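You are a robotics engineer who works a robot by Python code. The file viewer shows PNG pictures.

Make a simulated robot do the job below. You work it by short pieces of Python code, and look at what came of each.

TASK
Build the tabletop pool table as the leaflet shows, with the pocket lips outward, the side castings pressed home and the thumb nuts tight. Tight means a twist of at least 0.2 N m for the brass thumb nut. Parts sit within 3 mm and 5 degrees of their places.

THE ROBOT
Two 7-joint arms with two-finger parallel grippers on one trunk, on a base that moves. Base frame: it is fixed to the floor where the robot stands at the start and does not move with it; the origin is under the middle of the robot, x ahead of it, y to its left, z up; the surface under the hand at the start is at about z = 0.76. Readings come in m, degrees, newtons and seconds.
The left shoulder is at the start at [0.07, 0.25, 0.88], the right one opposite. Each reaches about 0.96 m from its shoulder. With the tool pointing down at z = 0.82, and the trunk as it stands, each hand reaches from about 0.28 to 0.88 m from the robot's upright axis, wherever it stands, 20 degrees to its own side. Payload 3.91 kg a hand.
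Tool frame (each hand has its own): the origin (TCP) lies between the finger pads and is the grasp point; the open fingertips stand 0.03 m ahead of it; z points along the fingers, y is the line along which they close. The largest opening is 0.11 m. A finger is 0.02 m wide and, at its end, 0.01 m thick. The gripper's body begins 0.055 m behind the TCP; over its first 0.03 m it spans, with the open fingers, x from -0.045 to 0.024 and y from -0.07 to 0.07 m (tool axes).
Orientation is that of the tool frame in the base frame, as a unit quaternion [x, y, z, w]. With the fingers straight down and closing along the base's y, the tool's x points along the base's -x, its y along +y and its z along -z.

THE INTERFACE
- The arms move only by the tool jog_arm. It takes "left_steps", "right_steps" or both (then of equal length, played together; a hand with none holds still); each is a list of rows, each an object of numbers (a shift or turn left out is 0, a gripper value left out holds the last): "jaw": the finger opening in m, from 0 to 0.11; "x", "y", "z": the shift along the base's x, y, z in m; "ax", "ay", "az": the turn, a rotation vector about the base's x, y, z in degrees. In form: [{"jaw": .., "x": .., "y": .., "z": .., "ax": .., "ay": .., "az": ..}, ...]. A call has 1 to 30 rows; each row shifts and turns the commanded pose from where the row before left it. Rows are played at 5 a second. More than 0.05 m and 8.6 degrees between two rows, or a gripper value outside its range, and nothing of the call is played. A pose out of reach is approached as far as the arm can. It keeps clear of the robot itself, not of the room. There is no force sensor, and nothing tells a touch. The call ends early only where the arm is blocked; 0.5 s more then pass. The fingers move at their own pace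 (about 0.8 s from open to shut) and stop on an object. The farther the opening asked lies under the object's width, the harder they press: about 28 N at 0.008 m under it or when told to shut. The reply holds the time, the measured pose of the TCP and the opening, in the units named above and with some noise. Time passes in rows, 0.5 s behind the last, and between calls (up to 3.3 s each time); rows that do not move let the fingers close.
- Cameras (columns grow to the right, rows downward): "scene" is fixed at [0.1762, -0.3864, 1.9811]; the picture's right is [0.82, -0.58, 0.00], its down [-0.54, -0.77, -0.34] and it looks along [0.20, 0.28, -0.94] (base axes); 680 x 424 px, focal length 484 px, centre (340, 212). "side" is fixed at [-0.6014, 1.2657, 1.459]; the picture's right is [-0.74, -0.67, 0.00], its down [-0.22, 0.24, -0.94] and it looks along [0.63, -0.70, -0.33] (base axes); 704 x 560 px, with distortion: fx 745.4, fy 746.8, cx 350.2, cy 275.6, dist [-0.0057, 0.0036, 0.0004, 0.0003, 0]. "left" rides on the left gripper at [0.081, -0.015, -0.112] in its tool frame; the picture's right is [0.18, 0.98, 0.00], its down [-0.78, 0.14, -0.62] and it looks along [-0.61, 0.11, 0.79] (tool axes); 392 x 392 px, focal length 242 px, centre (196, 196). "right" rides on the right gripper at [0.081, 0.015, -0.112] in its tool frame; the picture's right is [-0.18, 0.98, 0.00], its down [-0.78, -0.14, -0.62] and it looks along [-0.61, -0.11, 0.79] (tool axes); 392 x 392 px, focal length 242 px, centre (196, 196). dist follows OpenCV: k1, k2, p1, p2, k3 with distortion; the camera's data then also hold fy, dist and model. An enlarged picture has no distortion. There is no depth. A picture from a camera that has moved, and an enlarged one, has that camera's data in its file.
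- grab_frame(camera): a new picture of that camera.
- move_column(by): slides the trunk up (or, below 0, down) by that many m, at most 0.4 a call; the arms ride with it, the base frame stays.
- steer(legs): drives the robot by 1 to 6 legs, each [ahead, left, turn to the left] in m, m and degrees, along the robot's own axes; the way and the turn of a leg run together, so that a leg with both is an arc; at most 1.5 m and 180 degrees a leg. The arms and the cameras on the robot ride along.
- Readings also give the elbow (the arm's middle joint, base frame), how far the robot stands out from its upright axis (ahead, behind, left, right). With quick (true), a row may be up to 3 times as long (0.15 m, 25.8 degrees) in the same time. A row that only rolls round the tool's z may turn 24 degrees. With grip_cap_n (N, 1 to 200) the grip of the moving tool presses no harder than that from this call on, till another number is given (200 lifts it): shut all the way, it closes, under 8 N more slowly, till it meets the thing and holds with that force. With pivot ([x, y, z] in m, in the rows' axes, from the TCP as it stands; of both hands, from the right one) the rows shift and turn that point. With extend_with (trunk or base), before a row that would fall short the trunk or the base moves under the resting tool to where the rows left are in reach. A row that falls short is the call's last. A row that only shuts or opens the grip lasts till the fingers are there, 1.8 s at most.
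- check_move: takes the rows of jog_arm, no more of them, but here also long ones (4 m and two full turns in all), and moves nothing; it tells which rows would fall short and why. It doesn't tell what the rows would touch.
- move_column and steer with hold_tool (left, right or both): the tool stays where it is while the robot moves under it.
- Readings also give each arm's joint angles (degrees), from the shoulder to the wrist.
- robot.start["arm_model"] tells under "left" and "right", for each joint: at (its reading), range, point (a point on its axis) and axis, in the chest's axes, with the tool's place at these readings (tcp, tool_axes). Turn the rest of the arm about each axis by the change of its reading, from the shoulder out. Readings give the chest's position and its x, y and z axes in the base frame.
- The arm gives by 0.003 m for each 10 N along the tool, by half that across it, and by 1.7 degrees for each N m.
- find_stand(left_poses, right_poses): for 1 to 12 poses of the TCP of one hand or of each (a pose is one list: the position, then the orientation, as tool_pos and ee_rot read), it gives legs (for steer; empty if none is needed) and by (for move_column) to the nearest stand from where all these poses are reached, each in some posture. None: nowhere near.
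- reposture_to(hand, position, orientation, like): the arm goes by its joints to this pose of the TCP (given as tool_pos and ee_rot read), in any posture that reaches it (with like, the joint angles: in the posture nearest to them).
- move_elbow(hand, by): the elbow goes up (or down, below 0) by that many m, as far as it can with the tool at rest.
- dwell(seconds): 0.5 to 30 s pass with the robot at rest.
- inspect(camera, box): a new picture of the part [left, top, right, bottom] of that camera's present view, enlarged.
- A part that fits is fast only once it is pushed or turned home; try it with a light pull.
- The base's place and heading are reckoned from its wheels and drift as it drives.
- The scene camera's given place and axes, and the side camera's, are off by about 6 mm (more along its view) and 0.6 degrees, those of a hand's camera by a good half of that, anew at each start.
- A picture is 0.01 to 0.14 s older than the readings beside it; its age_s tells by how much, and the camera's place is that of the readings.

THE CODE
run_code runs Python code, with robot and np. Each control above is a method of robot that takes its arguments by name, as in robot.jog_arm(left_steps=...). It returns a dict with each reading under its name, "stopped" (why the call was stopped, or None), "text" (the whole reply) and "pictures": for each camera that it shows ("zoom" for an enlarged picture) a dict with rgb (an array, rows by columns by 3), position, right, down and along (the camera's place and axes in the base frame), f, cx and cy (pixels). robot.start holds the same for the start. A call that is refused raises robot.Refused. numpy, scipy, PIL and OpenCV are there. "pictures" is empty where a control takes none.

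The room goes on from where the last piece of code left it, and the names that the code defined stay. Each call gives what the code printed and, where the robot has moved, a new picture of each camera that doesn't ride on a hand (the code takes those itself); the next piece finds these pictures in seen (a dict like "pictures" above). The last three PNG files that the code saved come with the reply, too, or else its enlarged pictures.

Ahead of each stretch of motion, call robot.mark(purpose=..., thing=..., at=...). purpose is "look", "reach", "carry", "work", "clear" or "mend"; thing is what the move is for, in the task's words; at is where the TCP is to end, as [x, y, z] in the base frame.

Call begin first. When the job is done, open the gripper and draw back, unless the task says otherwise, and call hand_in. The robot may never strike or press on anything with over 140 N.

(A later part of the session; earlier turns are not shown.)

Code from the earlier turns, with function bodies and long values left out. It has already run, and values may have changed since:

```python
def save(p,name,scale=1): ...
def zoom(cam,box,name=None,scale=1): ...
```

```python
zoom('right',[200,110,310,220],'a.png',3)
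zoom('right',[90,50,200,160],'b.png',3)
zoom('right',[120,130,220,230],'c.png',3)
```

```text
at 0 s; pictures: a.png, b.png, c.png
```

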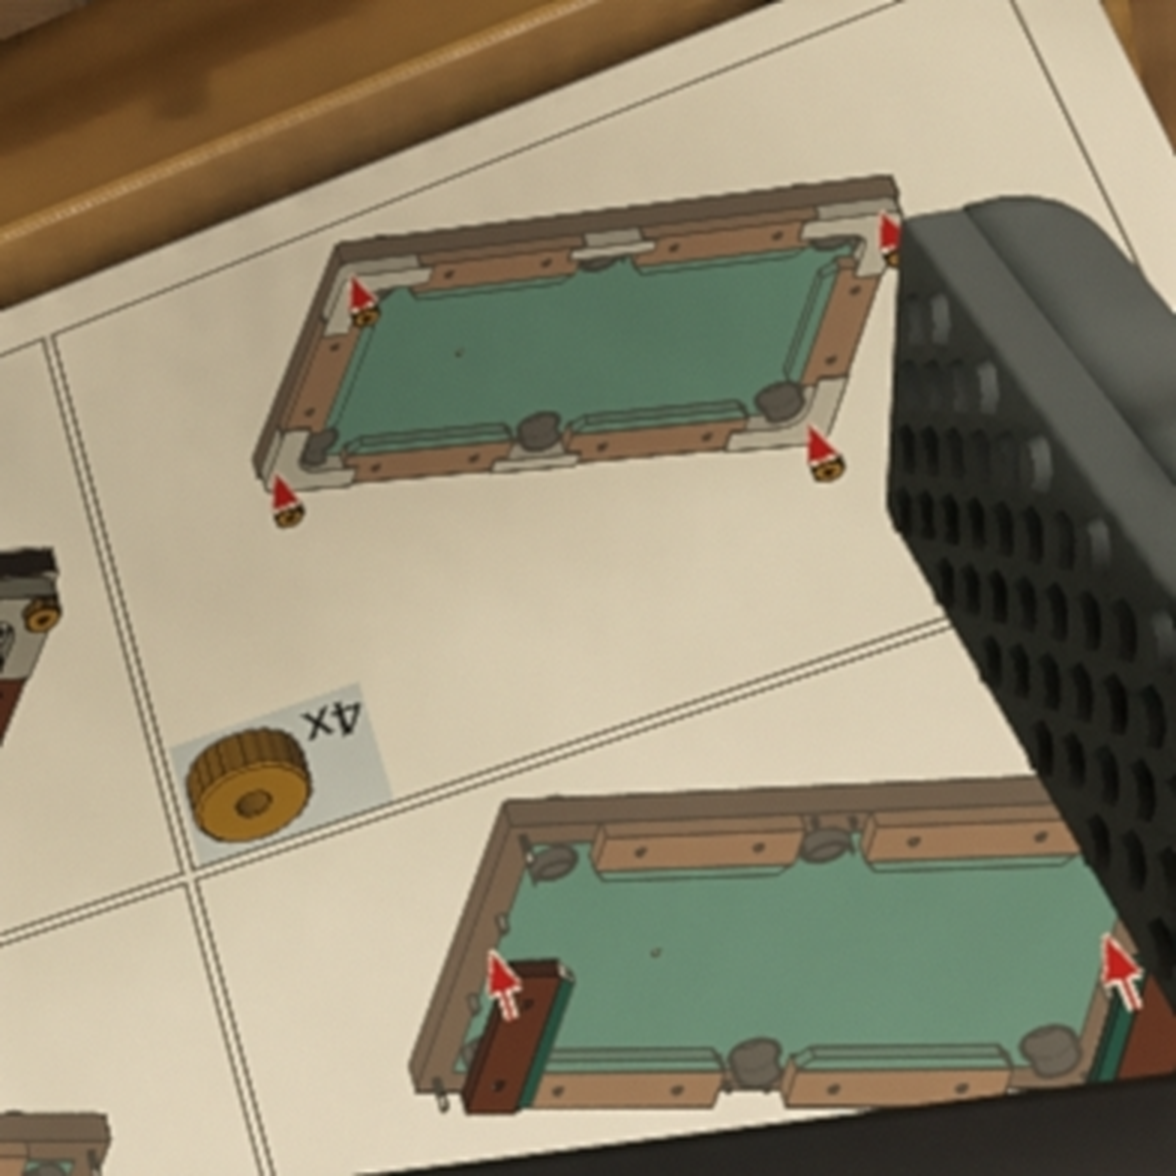

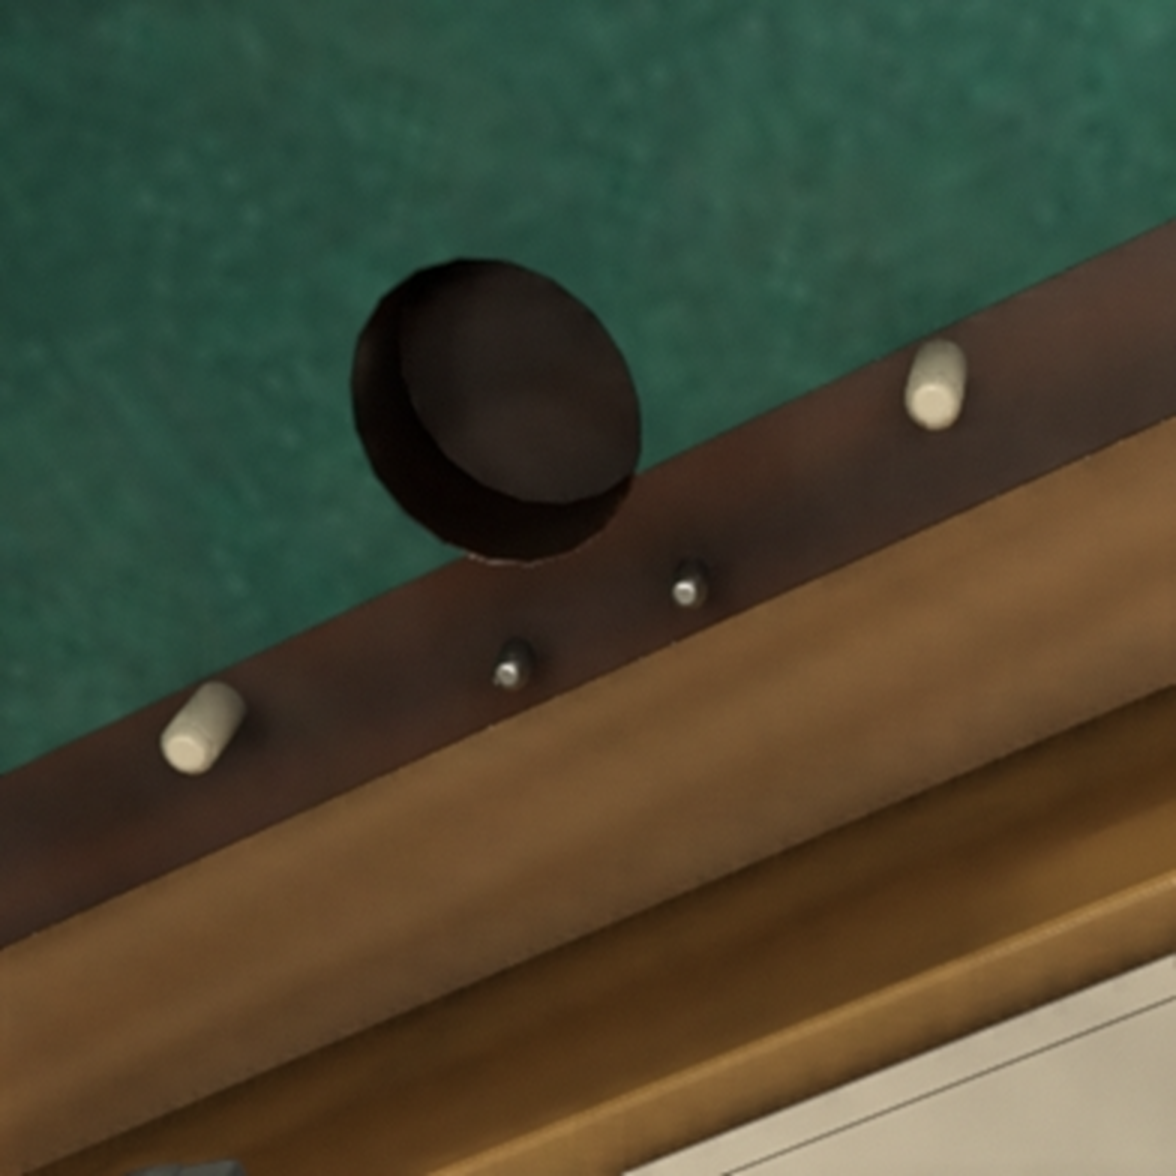

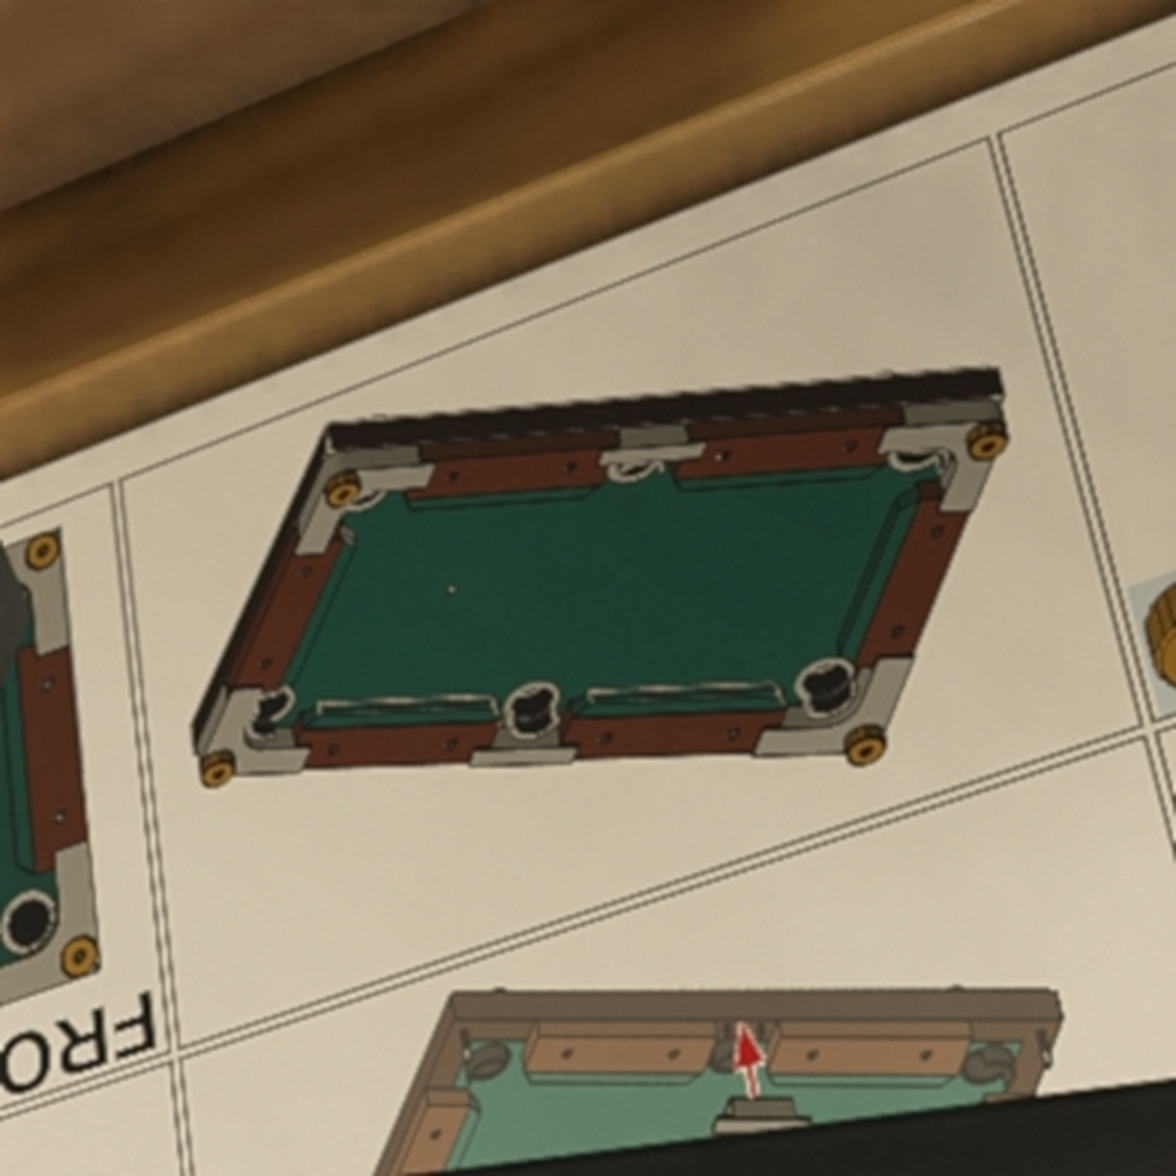

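```python
lib = r'''
import numpy as np, cv2, pickle, time
from PIL import Image
from scipy.spatial.transform import Rotation as Rot
from scipy.optimize import least_squares
from scipy import ndimage as ndi
CAMS={'scene':(680,424,484.,340.,212.),'side':(704,560,746.,350.2,275.6),'left':(392,392,242.,196.,196.),'right':(392,392,242.,196.,196.)}
def mosaic(robot,cam,box=None,k=6):
    W,H,f0,cx0,cy0=CAMS[cam]
    if box is None: box=[0,0,W,H]
    box=[max(0,box[0]),max(0,box[1]),min(W,box[2]),min(H,box[3])]
    tw,th=int(W/k),int(H/k)
    nx=max(1,int(np.ceil((box[2]-box[0]-4)/(tw-4)))); ny=max(1,int(np.ceil((box[3]-box[1]-4)/(th-4))))
    xs=np.linspace(box[0],box[2]-tw,nx) if nx>1 else [(box[0]+box[2]-tw)/2]
    ys=np.linspace(box[1],box[3]-th,ny) if ny>1 else [(box[1]+box[3]-th)/2]
    xs=[int(np.clip(round(x),0,W-tw)) for x in xs]; ys=[int(np.clip(round(y),0,H-th)) for y in ys]
    x0,y0=xs[0],ys[0]; x1,y1=xs[-1]+tw,ys[-1]+th
    F=f0*k; CX=(cx0-x0)*k; CY=(cy0-y0)*k
    OW,OH=int((x1-x0)*k),int((y1-y0)*k)
    acc=np.zeros((OH,OW,3),np.float32); wt=np.zeros((OH,OW),np.float32)
    poses=[]
    for y in ys:
        for x in xs:
            r=robot.inspect(camera=cam,box=[x,y,x+tw,y+th]); p=r['pictures']['zoom']
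            poses.append(np.r_[p['position'],p['right'],p['down'],p['along']])
            s=F/p['f']
            M=np.array([[s,0,CX-s*p['cx']+0.5*s-0.5],[0,s,CY-s*p['cy']+0.5*s-0.5]])
            im=p['rgb'].astype(np.float32); h,w=im.shape[:2]
            ww=np.minimum.outer(np.minimum(np.arange(h)+1,h-np.arange(h)),np.minimum(np.arange(w)+1,w-np.arange(w))).astype(np.float32)
            ww=np.minimum(ww,20)
            a0=max(0,int(M[0,2])-2); b0=max(0,int(M[1,2])-2); a1=min(OW,int(M[0,2]+s*w)+3); b1=min(OH,int(M[1,2]+s*h)+3)
            M2=M.copy(); M2[0,2]-=a0; M2[1,2]-=b0
            wi=cv2.warpAffine(im,M2,(a1-a0,b1-b0),flags=cv2.INTER_CUBIC,borderMode=cv2.BORDER_REPLICATE)
            w2=cv2.warpAffine(ww,M2,(a1-a0,b1-b0),flags=cv2.INTER_LINEAR)
            acc[b0:b1,a0:a1]+=wi*w2[...,None]; wt[b0:b1,a0:a1]+=w2
    rgb=np.clip(acc/np.maximum(wt,1e-6)[...,None],0,255).astype(np.uint8)
    P=np.array(poses); m=P.mean(0)
    R=np.stack([m[3:6],m[6:9],m[9:12]],1); u,_,vt=np.linalg.svd(R); R=u@vt
    return dict(cam=cam,rgb=rgb,pos=m[:3],R=R,f=F,cx=CX,cy=CY,sd=P.std(0),last={k:v for k,v in r.items() if k!='pictures'})
'''
open('lib0.py','w').write(lib); exec(lib)
t=time.time()
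V={}
V['s0']=mosaic(robot,'scene',[170,20,680,424]); print(time.time()-t)
V['d0']=mosaic(robot,'side',[170,130,540,440]); print(time.time()-t)
for k in V: print(k,V[k]['rgb'].shape,V[k]['sd'],V[k]['last'])
```

```text
20.07220983505249
39.804030418395996
s0 (2424, 3060, 3) [8.32667268e-17 0.00000000e+00 1.11022302e-15 0.00000000e+00
 0.00000000e+00 0.00000000e+00 3.33066907e-16 2.22044605e-16
 0.00000000e+00 5.55111512e-17 1.11022302e-16 1.11022302e-16] {'stopped': None, 'text': '6.02 times; it has an f, cx and cy of its own', '6.02 times; it has an f, cx and cy of its own': ''}
d0 (1860, 2220, 3) [0.00000000e+00 0.00000000e+00 2.22044605e-16 2.22044605e-16
 2.22044605e-16 0.00000000e+00 2.77555756e-17 0.00000000e+00
 2.22044605e-16 0.00000000e+00 1.11022302e-16 0.00000000e+00] {'stopped': None, 'text': '6.02 times; it has an f, cx and cy of its own', '6.02 times; it has an f, cx and cy of its own': ''}
at 0 s; pictures: 068_zoom.png, 069_zoom.png, 070_zoom.png
```

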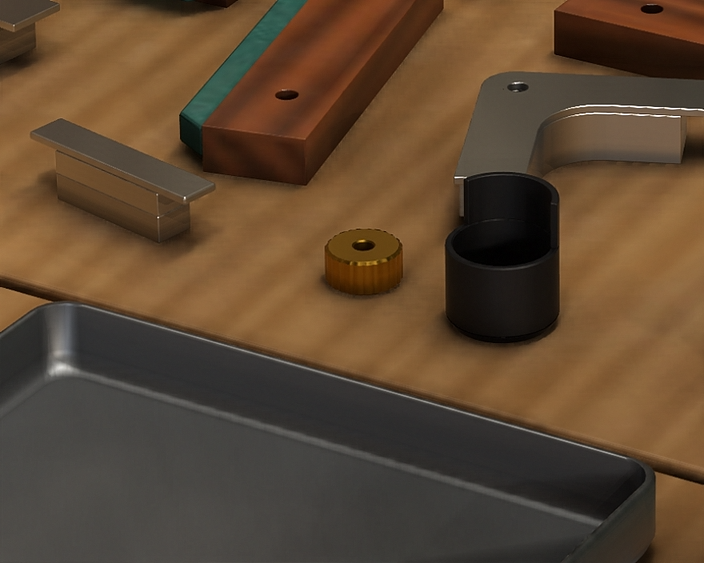

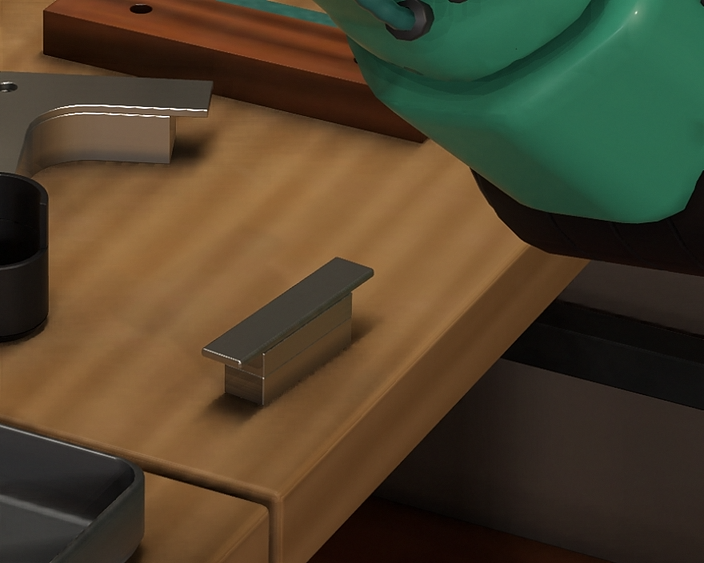

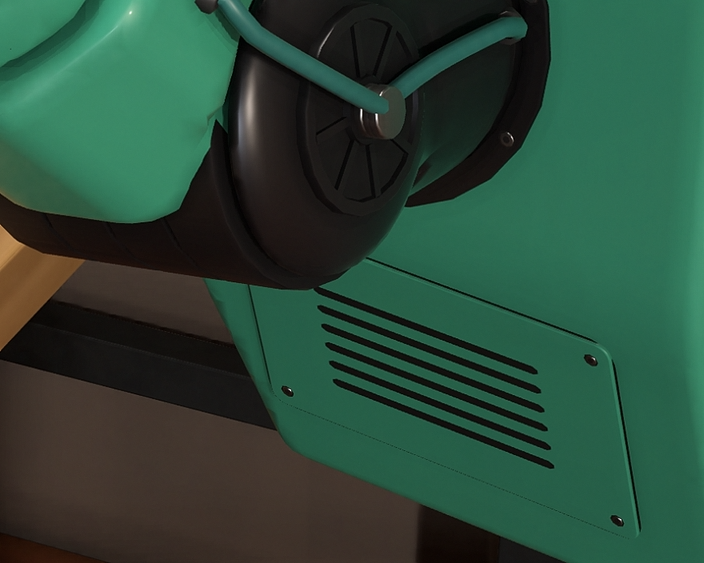

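```python
V['l0']=mosaic(robot,'left',[0,0,392,260],k=4)
V['r0']=mosaic(robot,'right',[0,0,392,260],k=4)
for k in ['l0','r0']: print(k,V[k]['rgb'].shape,V[k]['pos'],V[k]['R'],V[k]['sd'])
save(V['l0']['rgb'],'a.png'); save(V['r0']['rgb'],'b.png')
def ray(v,u,w):
    d=v['R']@np.array([(u-v['cx'])/v['f'],(w-v['cy'])/v['f'],1.]); return d/np.linalg.norm(d)
def hit(v,u,w,z):
    d=ray(v,u,w); return v['pos']+d*(z-v['pos'][2])/d[2]
def proj(v,P):
    q=(np.asarray(P,float)-v['pos'])@v['R']; return np.stack([v['cx']+v['f']*q[...,0]/q[...,2],v['cy']+v['f']*q[...,1]/q[...,2]],-1)
def ortho(v,z,x0,x1,y0,y1,res):
    # picture up = +x, picture left = +y
    xs=x1-(np.arange(int(round((x1-x0)/res)))+.5)*res; ys=y1-(np.arange(int(round((y1-y0)/res)))+.5)*res
    X,Y=np.meshgrid(xs,ys,indexing='ij'); uv=proj(v,np.stack([X,Y,np.full_like(X,z)],-1))-0.5
    return cv2.remap(v['rgb'],uv[...,0].astype(np.float32),uv[...,1].astype(np.float32),cv2.INTER_CUBIC)
o=ortho(V['s0'],0.78,0.2,0.9,-0.8,0.4,0.0008).copy()
for x in np.arange(0.2,0.91,0.1):
    r_=int((0.9-x)/0.0008); cv2.line(o,(0,r_),(o.shape[1],r_),(255,255,0),1); cv2.putText(o,'%.1f'%x,(2,r_-2),0,0.5,(255,255,0))
for y in np.arange(-0.8,0.41,0.1):
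    c=int((0.4-y)/0.0008); cv2.line(o,(c,0),(c,o.shape[0]),(255,255,0),1); cv2.putText(o,'%.1f'%y,(c+2,14),0,0.5,(255,255,0))
save(o,'c.png')
```

```text
l0 (1040, 1568, 3) [0.3265 0.3244 1.2445] [[-0.17906975  0.77590444  0.60490191]
 [ 0.98383576  0.14191321  0.10921462]
 [-0.00110346  0.61468117 -0.7887749 ]] [1.11022302e-16 1.11022302e-16 0.00000000e+00 0.00000000e+00
 1.11022302e-16 0.00000000e+00 0.00000000e+00 2.77555756e-17
 1.11022302e-16 0.00000000e+00 2.77555756e-17 1.11022302e-16]
r0 (1040, 1568, 3) [ 0.4952 -0.0425  1.1953] [[ 1.78813128e-01  7.76366642e-01  6.04384565e-01]
 [ 9.83882977e-01 -1.40854475e-01 -1.10155820e-01]
 [-3.91033754e-04  6.14340991e-01 -7.89040552e-01]] [1.11022302e-16 1.38777878e-17 2.22044605e-16 2.77555756e-17
 1.11022302e-16 1.08420217e-19 1.11022302e-16 0.00000000e+00
 0.00000000e+00 0.00000000e+00 2.77555756e-17 1.11022302e-16]
at 0 s; pictures: a.png, b.png, c.png
```

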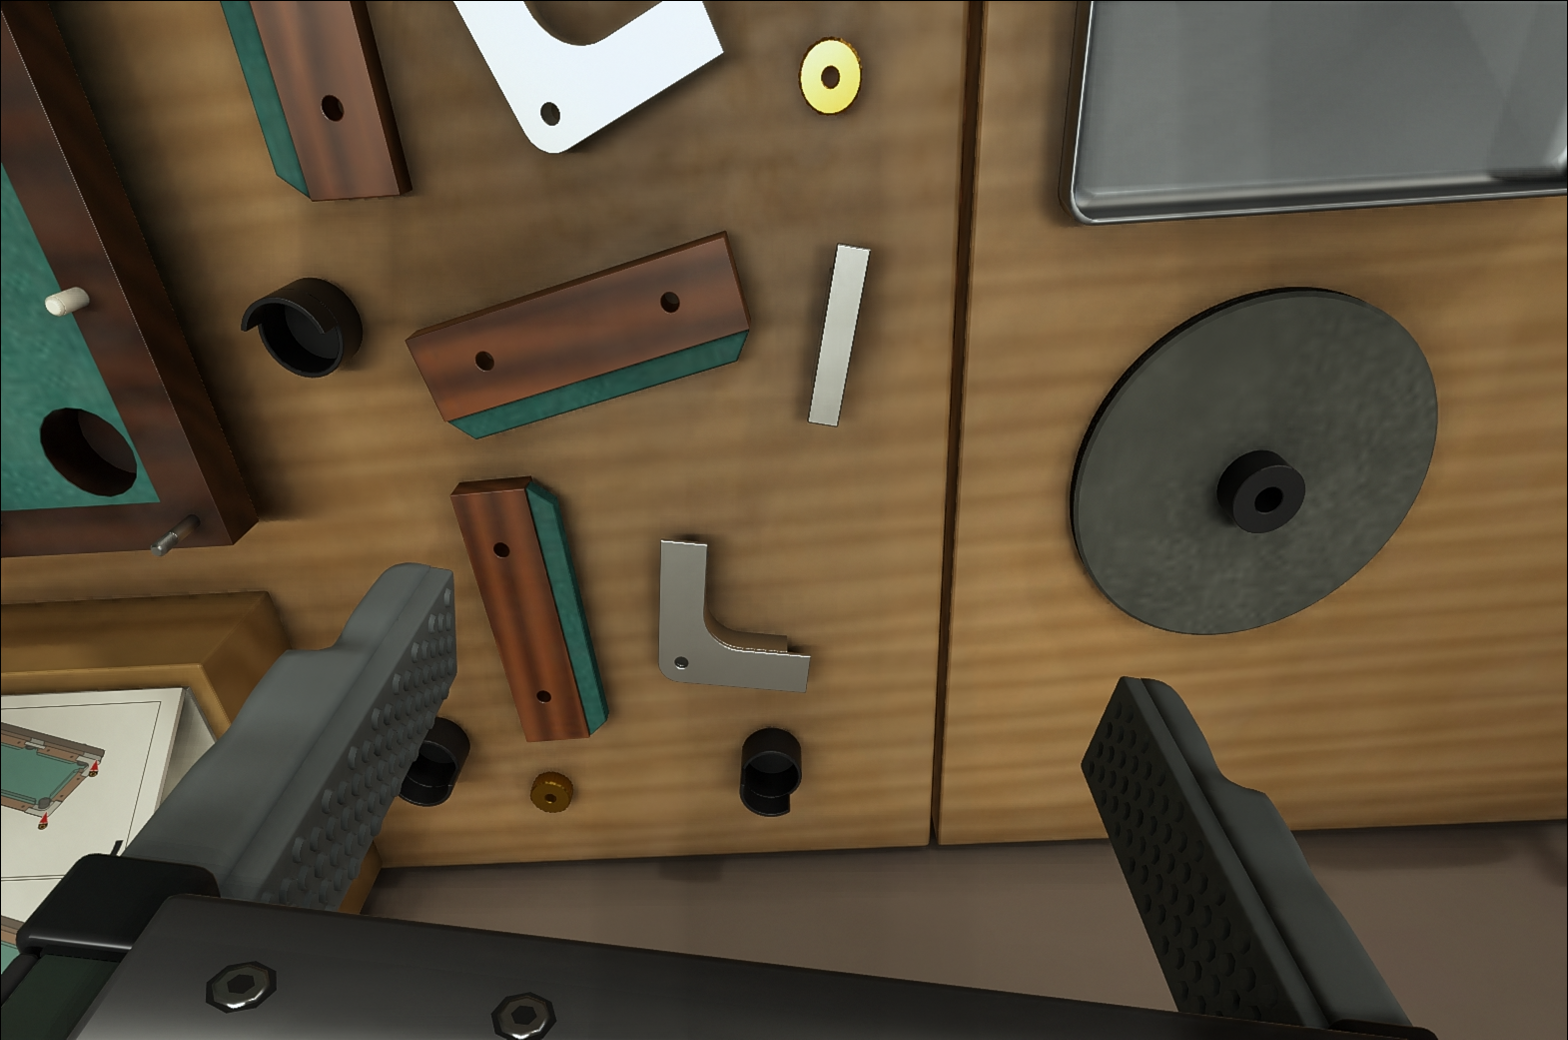

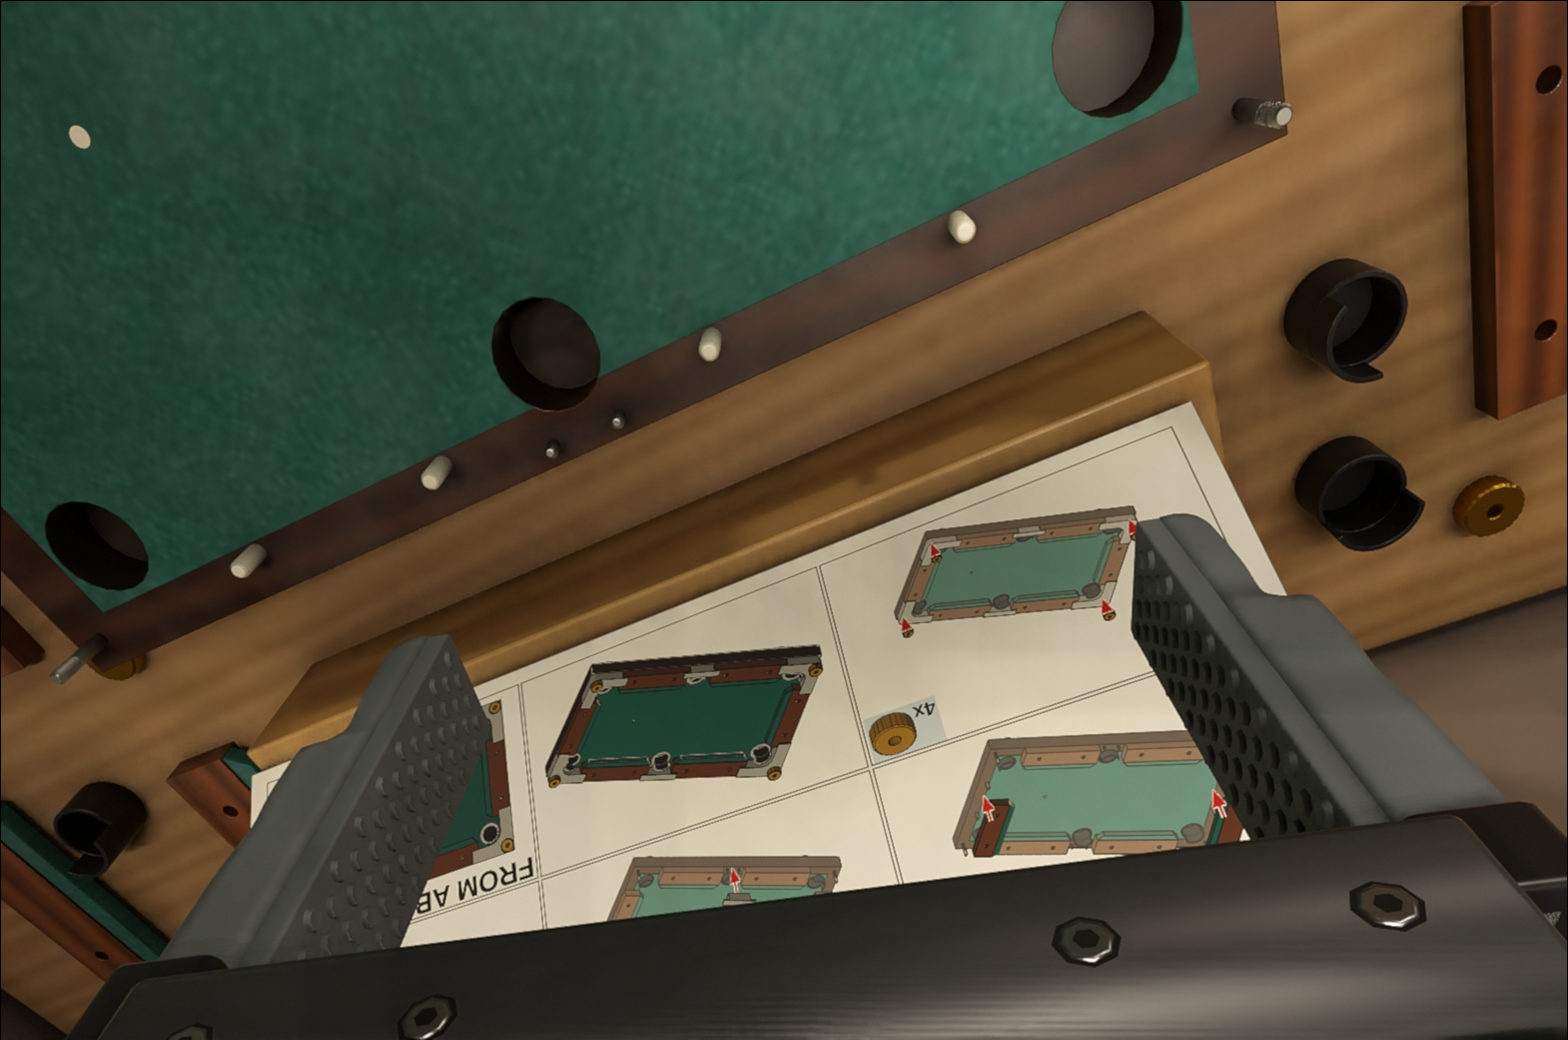

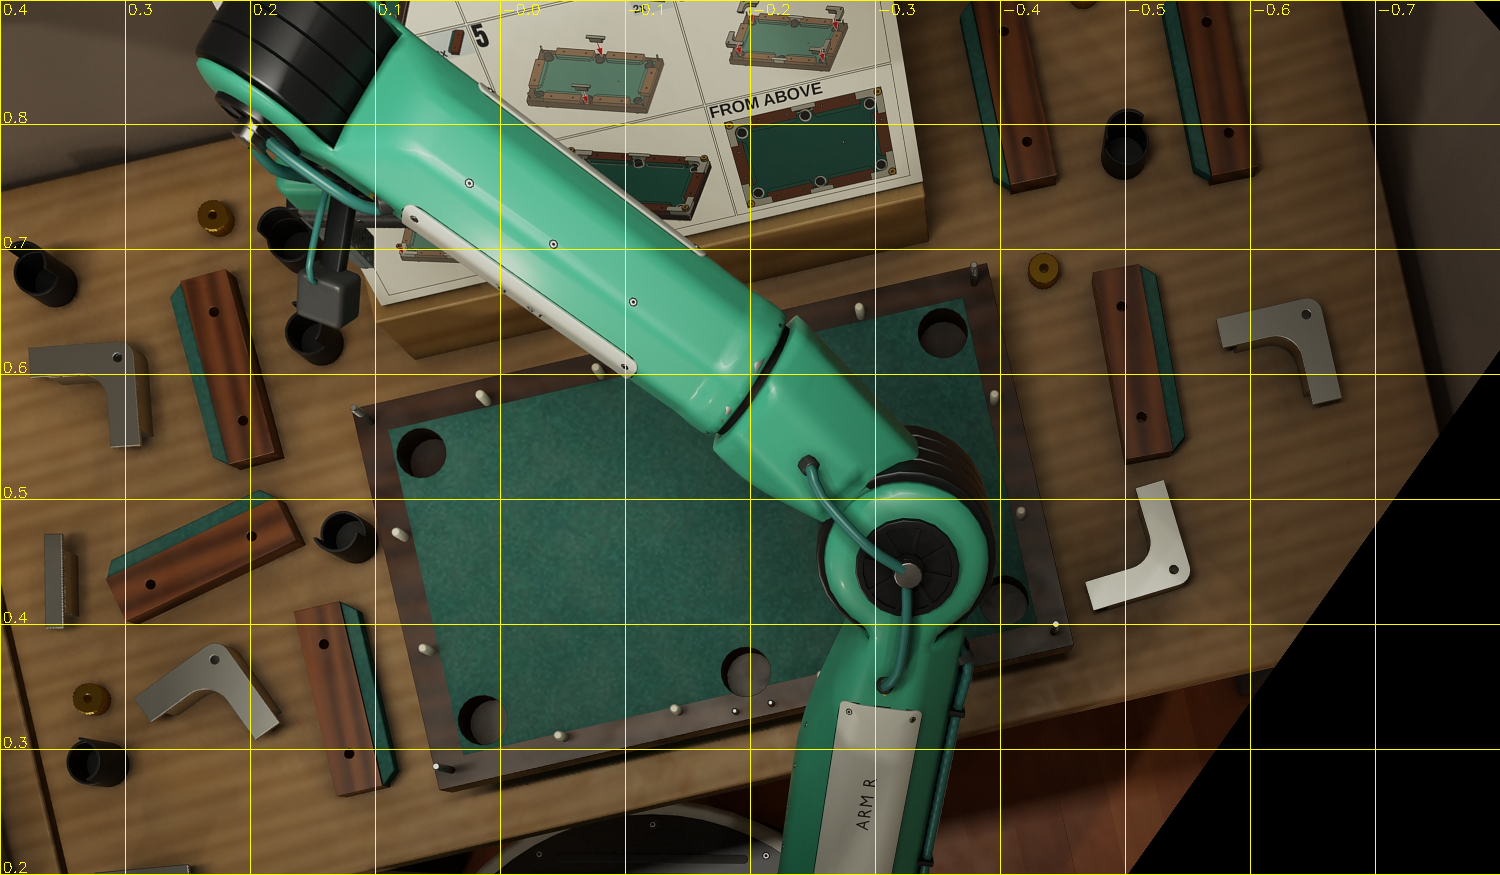

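```python
lib1 = r'''
def ray(v,u,w):
    d=v['R']@np.array([(u-v['cx'])/v['f'],(w-v['cy'])/v['f'],1.]); return d/np.linalg.norm(d)
def hit(v,u,w,z):
    d=ray(v,u,w); return v['pos']+d*(z-v['pos'][2])/d[2]
def proj(v,P):
    q=(np.asarray(P,float)-v['pos'])@v['R']; return np.stack([v['cx']+v['f']*q[...,0]/q[...,2],v['cy']+v['f']*q[...,1]/q[...,2]],-1)
def samp(v,P):
    uv=proj(v,P)-0.5
    im=v['rgb']
    x0=int(max(0,np.nanmin(uv[...,0])-4)); y0=int(max(0,np.nanmin(uv[...,1])-4)); x1=int(min(im.shape[1],np.nanmax(uv[...,0])+5)); y1=int(min(im.shape[0],np.nanmax(uv[...,1])+5))
    if x1<=x0 or y1<=y0: return np.zeros(uv.shape[:-1]+(3,),np.float32)
    return cv2.remap(im[y0:y1,x0:x1].astype(np.float32),(uv[...,0]-x0).astype(np.float32),(uv[...,1]-y0).astype(np.float32),cv2.INTER_CUBIC)
def ortho(v,z,x0,x1,y0,y1,res):
    xs=x1-(np.arange(int(round((x1-x0)/res)))+.5)*res; ys=y1-(np.arange(int(round((y1-y0)/res)))+.5)*res
    X,Y=np.meshgrid(xs,ys,indexing='ij')
    return np.clip(samp(v,np.stack([X,Y,np.full_like(X,z)],-1)),0,255).astype(np.uint8)
def gam(im,g): return (255*(np.clip(im,0,255)/255.)**g).astype(np.uint8)
def circfit(v,c,r,search,sign=0,fixr=False,angs=None,rtol=0.15):
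    c=np.array(c,float); z=c[2]; r0=r
    px=np.linalg.norm(c-v['pos'])/v['f']
    th=np.radians(np.arange(0,360,4.) if angs is None else angs); D=np.stack([np.cos(th),np.sin(th),0*th],1)
    for it,s in enumerate([search,max(search/2,3*px),3*px]):
        st=px/3; rr=np.arange(max(r-s-3*px,0),r+s+3*px,st)
        I=np.sqrt(np.clip(samp(v,c+D[:,None,:]*rr[None,:,None]),0,None)+8)
        G=ndi.gaussian_filter1d(I,2.0,axis=1,order=1)
        g=np.linalg.norm(G,axis=2) if sign==0 else sign*G.sum(2)
        g[:,np.abs(rr-r)>s]=-1e9 if sign else 0
        k=np.clip(g.argmax(1),1,len(rr)-2); i=np.arange(len(k)); a,b,d=g[i,k-1],g[i,k],g[i,k+1]
        off=np.where((a>-1e8)&(d>-1e8),0.5*(a-d)/np.minimum(a-2*b+d,-1e-9),0); re=rr[k]+np.clip(off,-1,1)*st
        E=c[:2]+D[:,:2]*re[:,None]
        best=None; rng=np.random.default_rng(0)
        for _ in range(200):
            j=rng.choice(len(E),3,replace=False); A=np.c_[2*(E[j]-c[:2]),np.ones(3)]
            if abs(np.linalg.det(A))<1e-12: continue
            q=np.linalg.solve(A,((E[j]-c[:2])**2).sum(1)); R_=np.sqrt(max(q[2]+q[0]**2+q[1]**2,0))
            if abs(R_/r0-1)>rtol: continue
            e=np.abs(np.linalg.norm(E-c[:2]-q[:2],axis=1)-R_); sc=np.minimum(e,px).sum()
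            if best is None or sc<best[0]: best=(sc,c[:2]+q[:2],R_)
        if best is None: best=(0,c[:2],r)
        f=lambda p:(np.linalg.norm(E-p[:2],axis=1)-(r0 if fixr else p[2]))/px
        o=least_squares(f,np.r_[best[1],best[2]],loss='cauchy',f_scale=0.5,x_scale=1e-3)
        c=np.r_[o.x[:2],z]; r=r0 if fixr else o.x[2]; inl=float((np.abs(o.fun)<1).mean())
    return dict(c=c,r=r,inl=inl,uv=proj(v,c),E=E)
def tile(v,c,half,n=160,label='',circ=None,pts=None,g=0.7,polys=None):
    res=2*half/n; o=gam(ortho(v,c[2],c[0]-half,c[0]+half,c[1]-half,c[1]+half,res),g).copy()
    o=cv2.resize(o,(n,n)) if o.shape[0]!=n or o.shape[1]!=n else o
    tp=lambda p:((c[1]+half-p[1])/res-.5,(c[0]+half-p[0])/res-.5)
    if circ is not None:
        for cc,r in circ:
            for a in np.radians(np.arange(0,360,15)):
                q=tp(cc[:2]+r*np.array([np.cos(a),np.sin(a)])); cv2.circle(o,(int(q[0]*16),int(q[1]*16)),10,(255,0,255),-1,cv2.LINE_AA,4)
    if pts is not None:
        for p in pts:
            q=tp(hit(v,*proj(v,p),c[2])); cv2.circle(o,(int(round(q[0]*16)),int(round(q[1]*16))),10,(255,255,0),-1,cv2.LINE_AA,4)
    cv2.putText(o,label,(2,12),0,0.42,(255,255,255),1,cv2.LINE_AA); return o
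def montage(ts,nc=8):
    h=max(t.shape[0] for t in ts); w=max(t.shape[1] for t in ts); nc=min(nc,len(ts)); nr=(len(ts)+nc-1)//nc
    M=np.zeros((nr*(h+2),nc*(w+2),3),np.uint8)
    for i,t in enumerate(ts): M[(i//nc)*(h+2):(i//nc)*(h+2)+t.shape[0],(i%nc)*(w+2):(i%nc)*(w+2)+t.shape[1]]=t
    return M
def tri(obs):
    A=np.zeros((3,3)); b=np.zeros(3)
    for v,uv in obs:
        d=ray(v,*uv); M=np.eye(3)-np.outer(d,d); A+=M; b+=M@v['pos']
    return np.linalg.solve(A,b)
np.set_printoptions(precision=4,suppress=True,linewidth=170)
'''
open('lib1.py','w').write(lib1); exec(lib1)
def o2w(c,r_): return np.array([0.9-r_*0.0008,0.4-c*0.0008,0.78])
S=V['s0']
spts={'RA1':(323,644),'RA2':(349,754),'RB1':(251,536),'RB2':(150,584),'RC1':(243,420),'RC2':(214,312),'KA':(215,660),'KB':(117,357),'NA':(89,697),'NB':(212,215),
'RD1':(1141,417),'RD2':(1121,306),'RE1':(1027,142),'RE2':(1004,31),'RF1':(1228,133),'RF2':(1206,22),'KC':(1174,569),'KD':(1306,314),'NC':(1043,268),
'Hfl':(421,452),'Hnl':(482,720),'Hnm':(746,671),'Hfr':(942,333),'Hnr':(1003,601)}
hand={'l0':{'RA1':(332,108),'RB1':(485,361),'RB2':(670,302),'RC1':(501,549),'RC2':(544,696),'KA':(550,113),'KB':(681,662),'NA':(830,77),'NB':(550,797),'Hfl':(89,451)},
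'r0':{'Hfl':(1117,35),'Hfr':(97,546),'RC1':(1549,80),'RC2':(1546,330),'NB':(1495,512),'RE1':(230,811),'RF1':(101,955)}}
for n,p in spts.items():
    ob=[(S,proj(S,o2w(*p)))]+[(V[k],hand[k][n]) for k in hand if n in hand[k]]
    if len(ob)>1:
        P=tri(ob); print(n,P,[ (proj(v,P)-uv).round(1) for v,uv in ob])
save(V['d0']['rgb'],'a.png',0.7)
```

```text
RA1 [0.3857 0.1477 0.7661] [array([-2.8,  1.8]), array([-0.1,  4.4])]
RB1 [0.4742 0.2074 0.7626] [array([-1.9,  1.8]), array([0. , 2.9])]
RB2 [0.4346 0.2902 0.761 ] [array([-3.7,  2.8]), array([-0.6,  5.3])]
RC1 [0.5618 0.2154 0.7734] [array([-15.3,  -5.3]), array([-4.1, -1.1]), array([-18.7,  19.6])]
RC2 [0.65   0.24   0.7711] [array([-14.6,  -5.7]), array([-2.8, -1.8]), array([-16.6,  14.8])]
KA [0.372  0.2349 0.7668] [array([-4. ,  2.2]), array([-0.8,  6.1])]
KB [0.6209 0.3171 0.7609] [array([-0.5,  1. ]), array([0.2, 0.9])]
NA [0.342  0.3443 0.7552] [array([-7.6,  2.9]), array([-3.8, 10.8])]
NB [0.7321 0.2453 0.763 ] [array([-13.5,  -5.1]), array([-1.3, -1.2]), array([-14.4,  10.7])]
RE1 [ 0.792  -0.4226  0.7629] [array([-4.5,  4.9]), array([2.1, 4.5])]
RF1 [ 0.8493 -0.5771  0.7517] [array([ 52.4, -75.3]), array([-35.7, -50.2])]
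Hfl [0.5205 0.052  0.8252] [array([-15.5,  -4.5]), array([-4.6, -4.6]), array([-14.7,  28.3])]
Hfr [ 0.6145 -0.3543  0.8185] [array([-8.8,  5.6]), array([ 3. , 10.3])]
at 0 s; pictures: a.png
```

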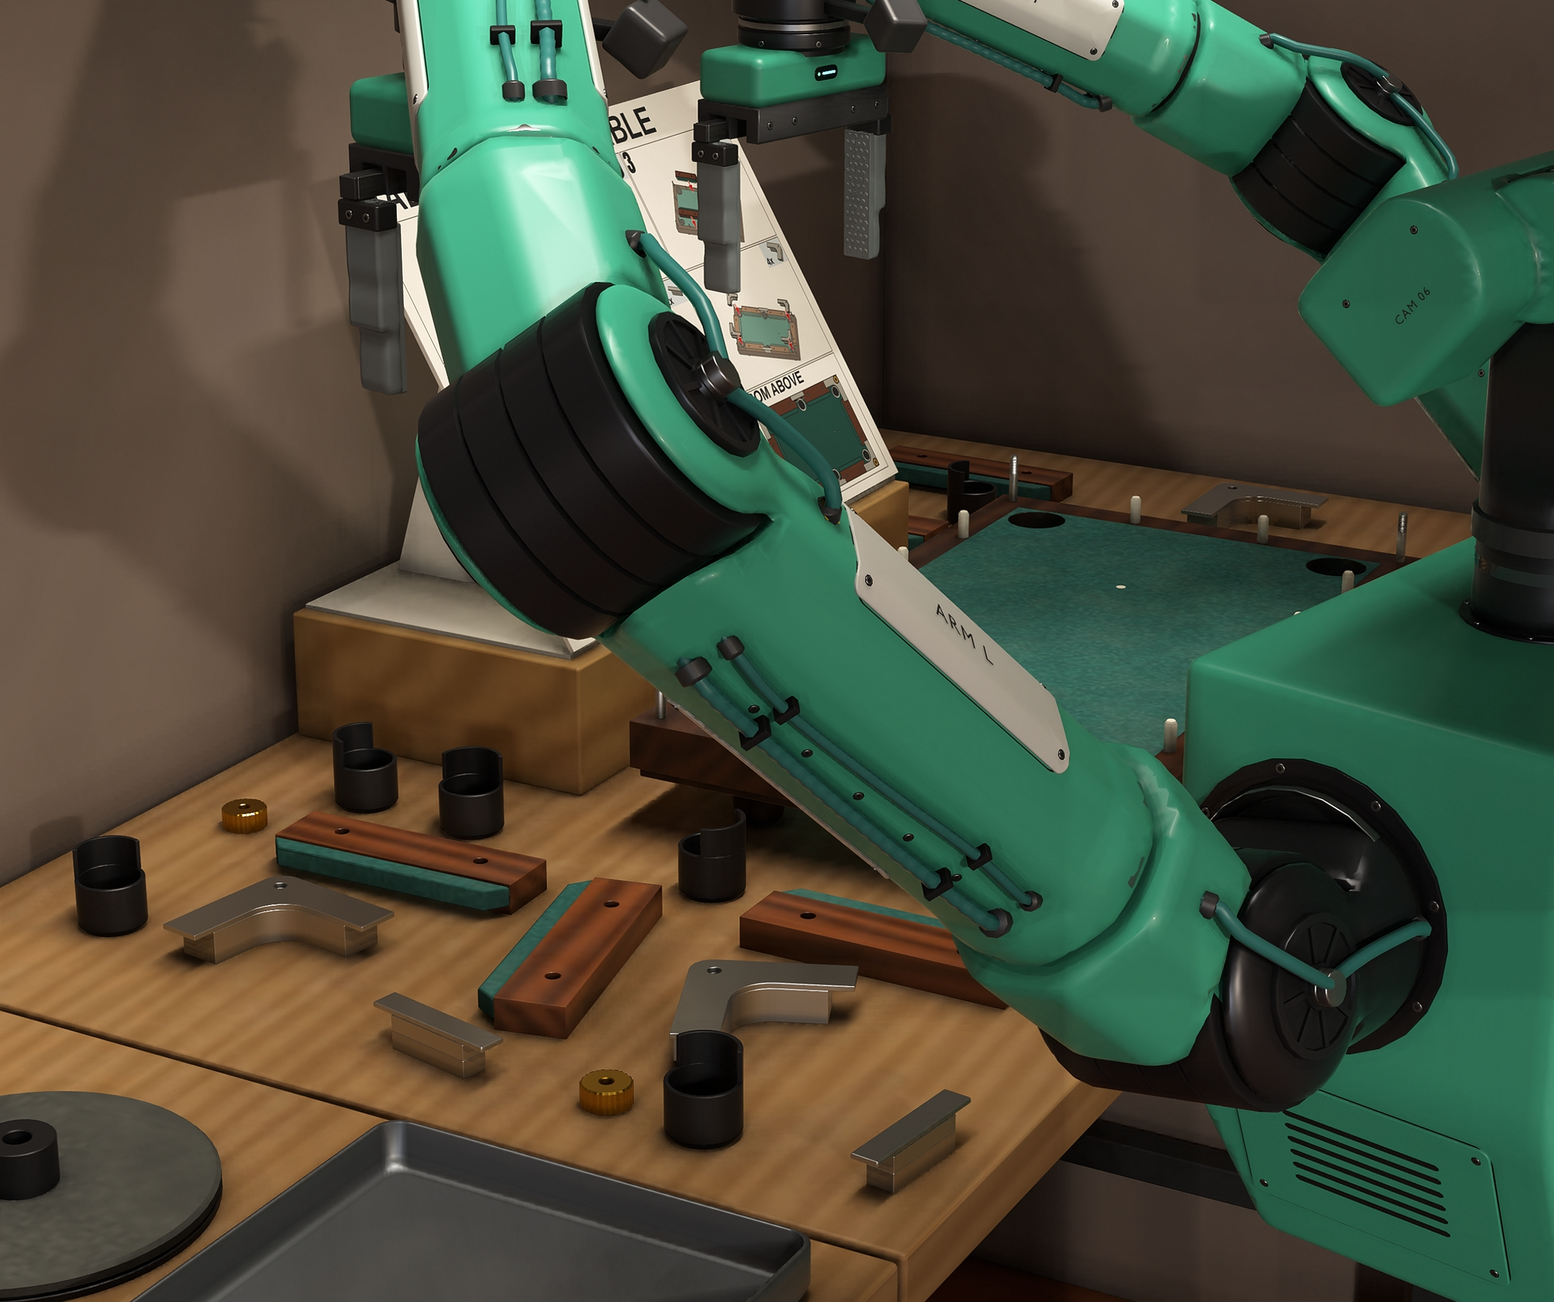

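```python
hand['r0'].pop('RF1')
hand['d0']={k:(p[0]/0.7,p[1]/0.7) for k,p in {'RA1':(808,915),'RB1':(611,904),'RB2':(552,975),'RC1':(480,860),'RC2':(342,831),'KA':(713,970),'KB':(280,885),'NA':(606,1081),'NB':(244,806),'Hfr':(1036,520),'Hnr':(1336,567),'spot':(1121,587),'KD':(1234,487)}.items()}
hand['r0'].update({'Hfm':(546,353),'spot':(79,137)})
hand['s0']={n:proj(S,o2w(*p)) for n,p in spts.items()}
def kind(n):
    if n[0]=='R': return 0.772,0.0043,0.003,1
    if n[0]=='K': return 0.776,0.0038,0.002,0
    if n[0]=='N': return 0.764,0.0034,0.002,0
    if n[0]=='H': return 0.82,0.019,0.005,1
    if n=='spot': return 0.82,0.003,0.002,-1
OBS={}; ts=[]
for k in ['s0','l0','r0','d0']:
    for n,uv in hand[k].items():
        z,r,s,sg=kind(n); c=hit(V[k],*uv,z)
        f=circfit(V[k],c,r,s,sign=sg,rtol=0.25); OBS[(k,n)]=f['uv']
        ts.append(tile(V[k],f['c'],r*1.8,130,'%s %s %.1f %.2f'%(k[0],n,f['r']*2000,f['inl']),[(f['c'],f['r'])]))
save(montage(ts,11),'a.png')
```

```text
at 0 s; pictures: a.png
```

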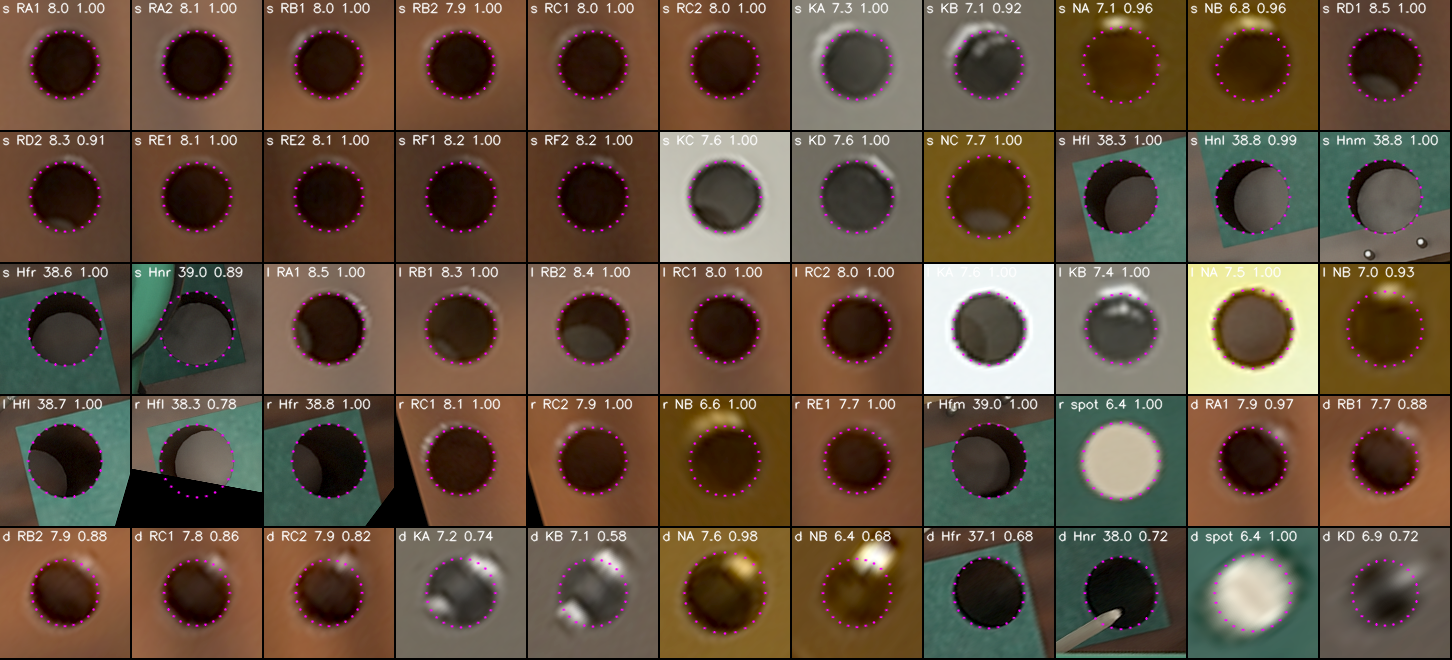

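```python
for k in V:
    V[k].setdefault('pos0',V[k]['pos'].copy()); V[k].setdefault('R0',V[k]['R'].copy())
OBS.pop(('d0','KD'),None)
SIG={}
for kn in OBS:
    s=0.5
    if kn[1][0] in 'KN': s=0.8
    if kn[0]=='d0': s*=1.4
    if kn==('r0','Hfl'): s=1.5
    SIG[kn]=s
CAL={c:np.zeros(6) for c in ['scene','side','left','right']}
def corrected(v,c,n=None):
    R=v['R0']@Rot.from_rotvec(c[3:]).as_matrix(); p=v['pos0']+v['R0']@c[:3]
    return dict(v,R=R,pos=p)
def zgroup(n): return {'R':'rail','K':'corner','N':'nut','H':'bed','s':'bed'}[n[0]]
def BA0():
    names=sorted({n for _,n in OBS}); zg=sorted({zgroup(n) for n in names}); cams=list(CAL)
    x0=np.r_[np.zeros(24),[kind([n for n in names if zgroup(n)==g][0])[0] for g in zg]]
    for n in names:
        k=[k for k,m in OBS if m==n][0]; x0=np.r_[x0,hit(V[k],*OBS[(k,n)],kind(n)[0])[:2]]
    def un(x):
        C={c:x[6*i:6*i+6] for i,c in enumerate(cams)}; Z=dict(zip(zg,x[24:24+len(zg)])); b=24+len(zg)
        return C,Z,{n:np.r_[x[b+2*i:b+2*i+2],Z[zgroup(n)]] for i,n in enumerate(names)}
    def f(x):
        C,Z,P=un(x); W={k:corrected(V[k],C[V[k]['cam']]) for k in V}
        r=[(proj(W[k],P[n])-uv)/SIG[(k,n)] for (k,n),uv in OBS.items()]
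        for c in cams:
            s=1 if c in('scene','side') else 0.55
            r.append(C[c]/(s*np.array([.0035,.0035,.006,.006,.006,.006])))
        return np.concatenate(r)
    o=least_squares(f,x0,x_scale=1e-3); C,Z,P=un(o.x); cov=np.linalg.inv(o.jac.T@o.jac); sd=np.sqrt(np.diag(cov))
    return C,Z,P,o,un(sd)
C,Z,P,o,sd=BA0()
print(Z,sd[1]); 
for c in C: print(c,C[c][:3]*1000,np.degrees(C[c][3:]),sd[0][c][:3]*1000)
print({kn:o.fun[2*i:2*i+2].round(1).tolist() for i,kn in enumerate(OBS) if np.abs(o.fun[2*i:2*i+2]).max()>1})
for n in P: print(n,P[n],sd[2][n]*1000)
for r_ in 'ABCDEF': print(r_,np.linalg.norm(P['R%s1'%r_]-P['R%s2'%r_]))
```

```text
{'bed': np.float64(0.8299761697019108), 'corner': np.float64(0.7814902220260158), 'nut': np.float64(0.7721133676125972), 'rail': np.float64(0.7781118319413295)} {'bed': np.float64(0.0023202574448219267), 'corner': np.float64(0.0024114813062325663), 'nut': np.float64(0.0024364144601851673), 'rail': np.float64(0.0024039986115920644)}
scene [-0.0323 -3.2751  4.8066] [ 0.0657 -0.4365 -0.2479] [2.4254 2.2791 3.2826]
side [-2.318   1.0152 -2.9344] [ 0.1749 -0.0881  0.042 ] [2.555  2.2513 4.7128]
left [-0.5679 -1.3775 -2.8669] [ 0.0384 -0.1348  0.256 ] [1.5229 1.4027 1.9784]
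right [-0.6667  0.875   0.5263] [-0.1502  0.1712 -0.1673] [1.4995 1.4158 2.0946]
{('r0', 'Hfl'): [0.0, -1.0]}
Hfl [0.517 0.054 0.83 ] [1.8467 1.5338 2.3203]
Hfm [ 0.5723 -0.1427  0.83  ] [1.9936 1.7303 2.3203]
Hfr [ 0.6104 -0.3441  0.83  ] [2.1708 2.2247 2.3203]
Hnl [0.3129 0.0055 0.83  ] [1.6893 1.5147 2.3203]
Hnm [ 0.3509 -0.1955  0.83  ] [1.772  1.8119 2.3203]
Hnr [ 0.4063 -0.3921  0.83  ] [1.9291 2.2839 2.3203]
KA [0.3655 0.2369 0.7815] [1.709  1.4881 2.4115]
KB [0.6057 0.3155 0.7815] [2.0186 1.6726 2.4115]
KC [ 0.4418 -0.5276  0.7815] [2.0987 2.7398 2.4115]
KD [ 0.6448 -0.6313  0.7815] [2.5146 3.1389 2.4115]
NA [0.3349 0.3439 0.7721] [1.7077 1.5887 2.4364]
NB [0.7236 0.2451 0.7721] [2.2438 1.697  2.4364]
NC [ 0.6846 -0.4229  0.7721] [2.4374 2.5229 2.4364]
RA1 [0.3789 0.1511 0.7781] [1.7187 1.4724 2.404 ]
RA2 [0.2916 0.1304 0.7781] [1.7003 1.4562 2.404 ]
RB1 [0.4649 0.2094 0.7781] [1.7813 1.5073 2.404 ]
RB2 [0.4258 0.2902 0.7781] [1.743  1.5405 2.404 ]
RC1 [0.5572 0.2168 0.7781] [1.9114 1.5571 2.404 ]
RC2 [0.6438 0.2404 0.7781] [2.0609 1.6278 2.404 ]
RD1 [ 0.5637 -0.5014  0.7781] [2.2306 2.6849 2.404 ]
RD2 [ 0.6519 -0.4849  0.7781] [2.3901 2.6692 2.404 ]
RE1 [ 0.7827 -0.4087  0.7781] [2.6376 2.5253 2.404 ]
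RE2 [ 0.8704 -0.3895  0.7781] [2.8855 2.5228 2.404 ]
RF1 [ 0.7905 -0.5693  0.7781] [2.7993 2.9942 2.404 ]
RF2 [ 0.8784 -0.551   0.7781] [3.036  2.9862 2.404 ]
spot [ 0.4844 -0.2663  0.83  ] [1.9491 1.9783 2.3203]
A 0.0897305989619924
B 0.08982353300558456
C 0.08982143758099304
D 0.08977306845804012
E 0.08979309399562797
F 0.08975159800992501
at 0 s; pictures: none, as the robot has not moved
```

```python
CAL=C
def apply_cal():
    for k in V:
        w=corrected(V[k],CAL[V[k]['cam']]); V[k]['R']=w['R']; V[k]['pos']=w['pos']
apply_cal()
def Rz(a):
    a=np.radians(a); return np.array([[np.cos(a),-np.sin(a),0],[np.sin(a),np.cos(a),0],[0,0,1.]])
bc=np.mean([P[n] for n in P if n[0]=='H'],0)
d=P['Hfl']+P['Hnl']-P['Hfr']-P['Hnr']; ba=np.degrees(np.arctan2(d[1],d[0]))-90
print(bc,ba)
for n in P:
    if n[0] in 'Hs': print(n,(P[n]-bc)@Rz(ba)*1000)
def fview(v,org,yaw,z,a0,a1,b0,b1,res,grid=None,g=0.8,label=''):
    # frame view, mm; picture up=+a (frame x), left=+b (frame y)
    A=a1-(np.arange(int(round((a1-a0)/res)))+.5)*res; B=b1-(np.arange(int(round((b1-b0)/res)))+.5)*res
    X,Y=np.meshgrid(A,B,indexing='ij'); Pn=np.stack([X,Y,0*X],-1)/1000@Rz(yaw).T+np.r_[org[:2],z]
    o=gam(samp(v,Pn),g).copy()
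    if grid:
        ov=o.copy()
        for a in np.arange(np.ceil(a0/grid)*grid,a1,grid):
            r_=int(round((a1-a)/res-.5)); cv2.line(ov,(0,r_),(o.shape[1],r_),(255,255,0),1); cv2.putText(o,'%g'%a,(1,r_-2),0,0.35,(255,255,0)); cv2.putText(ov,'%g'%a,(1,r_-2),0,0.35,(255,255,0))
        for b in np.arange(np.ceil(b0/grid)*grid,b1,grid):
            c=int(round((b1-b)/res-.5)); cv2.line(ov,(c,0),(c,o.shape[0]),(255,255,0),1); cv2.putText(o,'%g'%b,(c+2,10),0,0.35,(255,255,0)); cv2.putText(ov,'%g'%b,(c+2,10),0,0.35,(255,255,0))
        o=cv2.addWeighted(o,0.7,ov,0.3,0)
    if label: cv2.putText(o,label,(25,o.shape[0]-5),0,0.5,(255,255,255),1,cv2.LINE_AA)
    return o
t=[fview(V[k],bc,ba,0.83,90,160,-10,260,0.2,10) for k in ['s0','r0']]+[fview(V['s0'],bc,ba,0.83,-160,-90,-30,240,0.2,10)]
save(montage(t,1),'a.png')
```

```text
[ 0.4616 -0.1692  0.83  ] 13.21144899324591
Hfl [104.9345 204.5477   0.    ]
Hfm [113.7332   0.4341   0.    ]
Hfr [ 104.8181 -204.3082    0.    ]
Hnl [-104.895   204.0365    0.    ]
Hnm [-113.8122   -0.3029    0.    ]
Hnr [-104.7786 -204.4072    0.    ]
spot [ -0.0107 -99.8118   0.    ]
at 0 s; pictures: a.png
```

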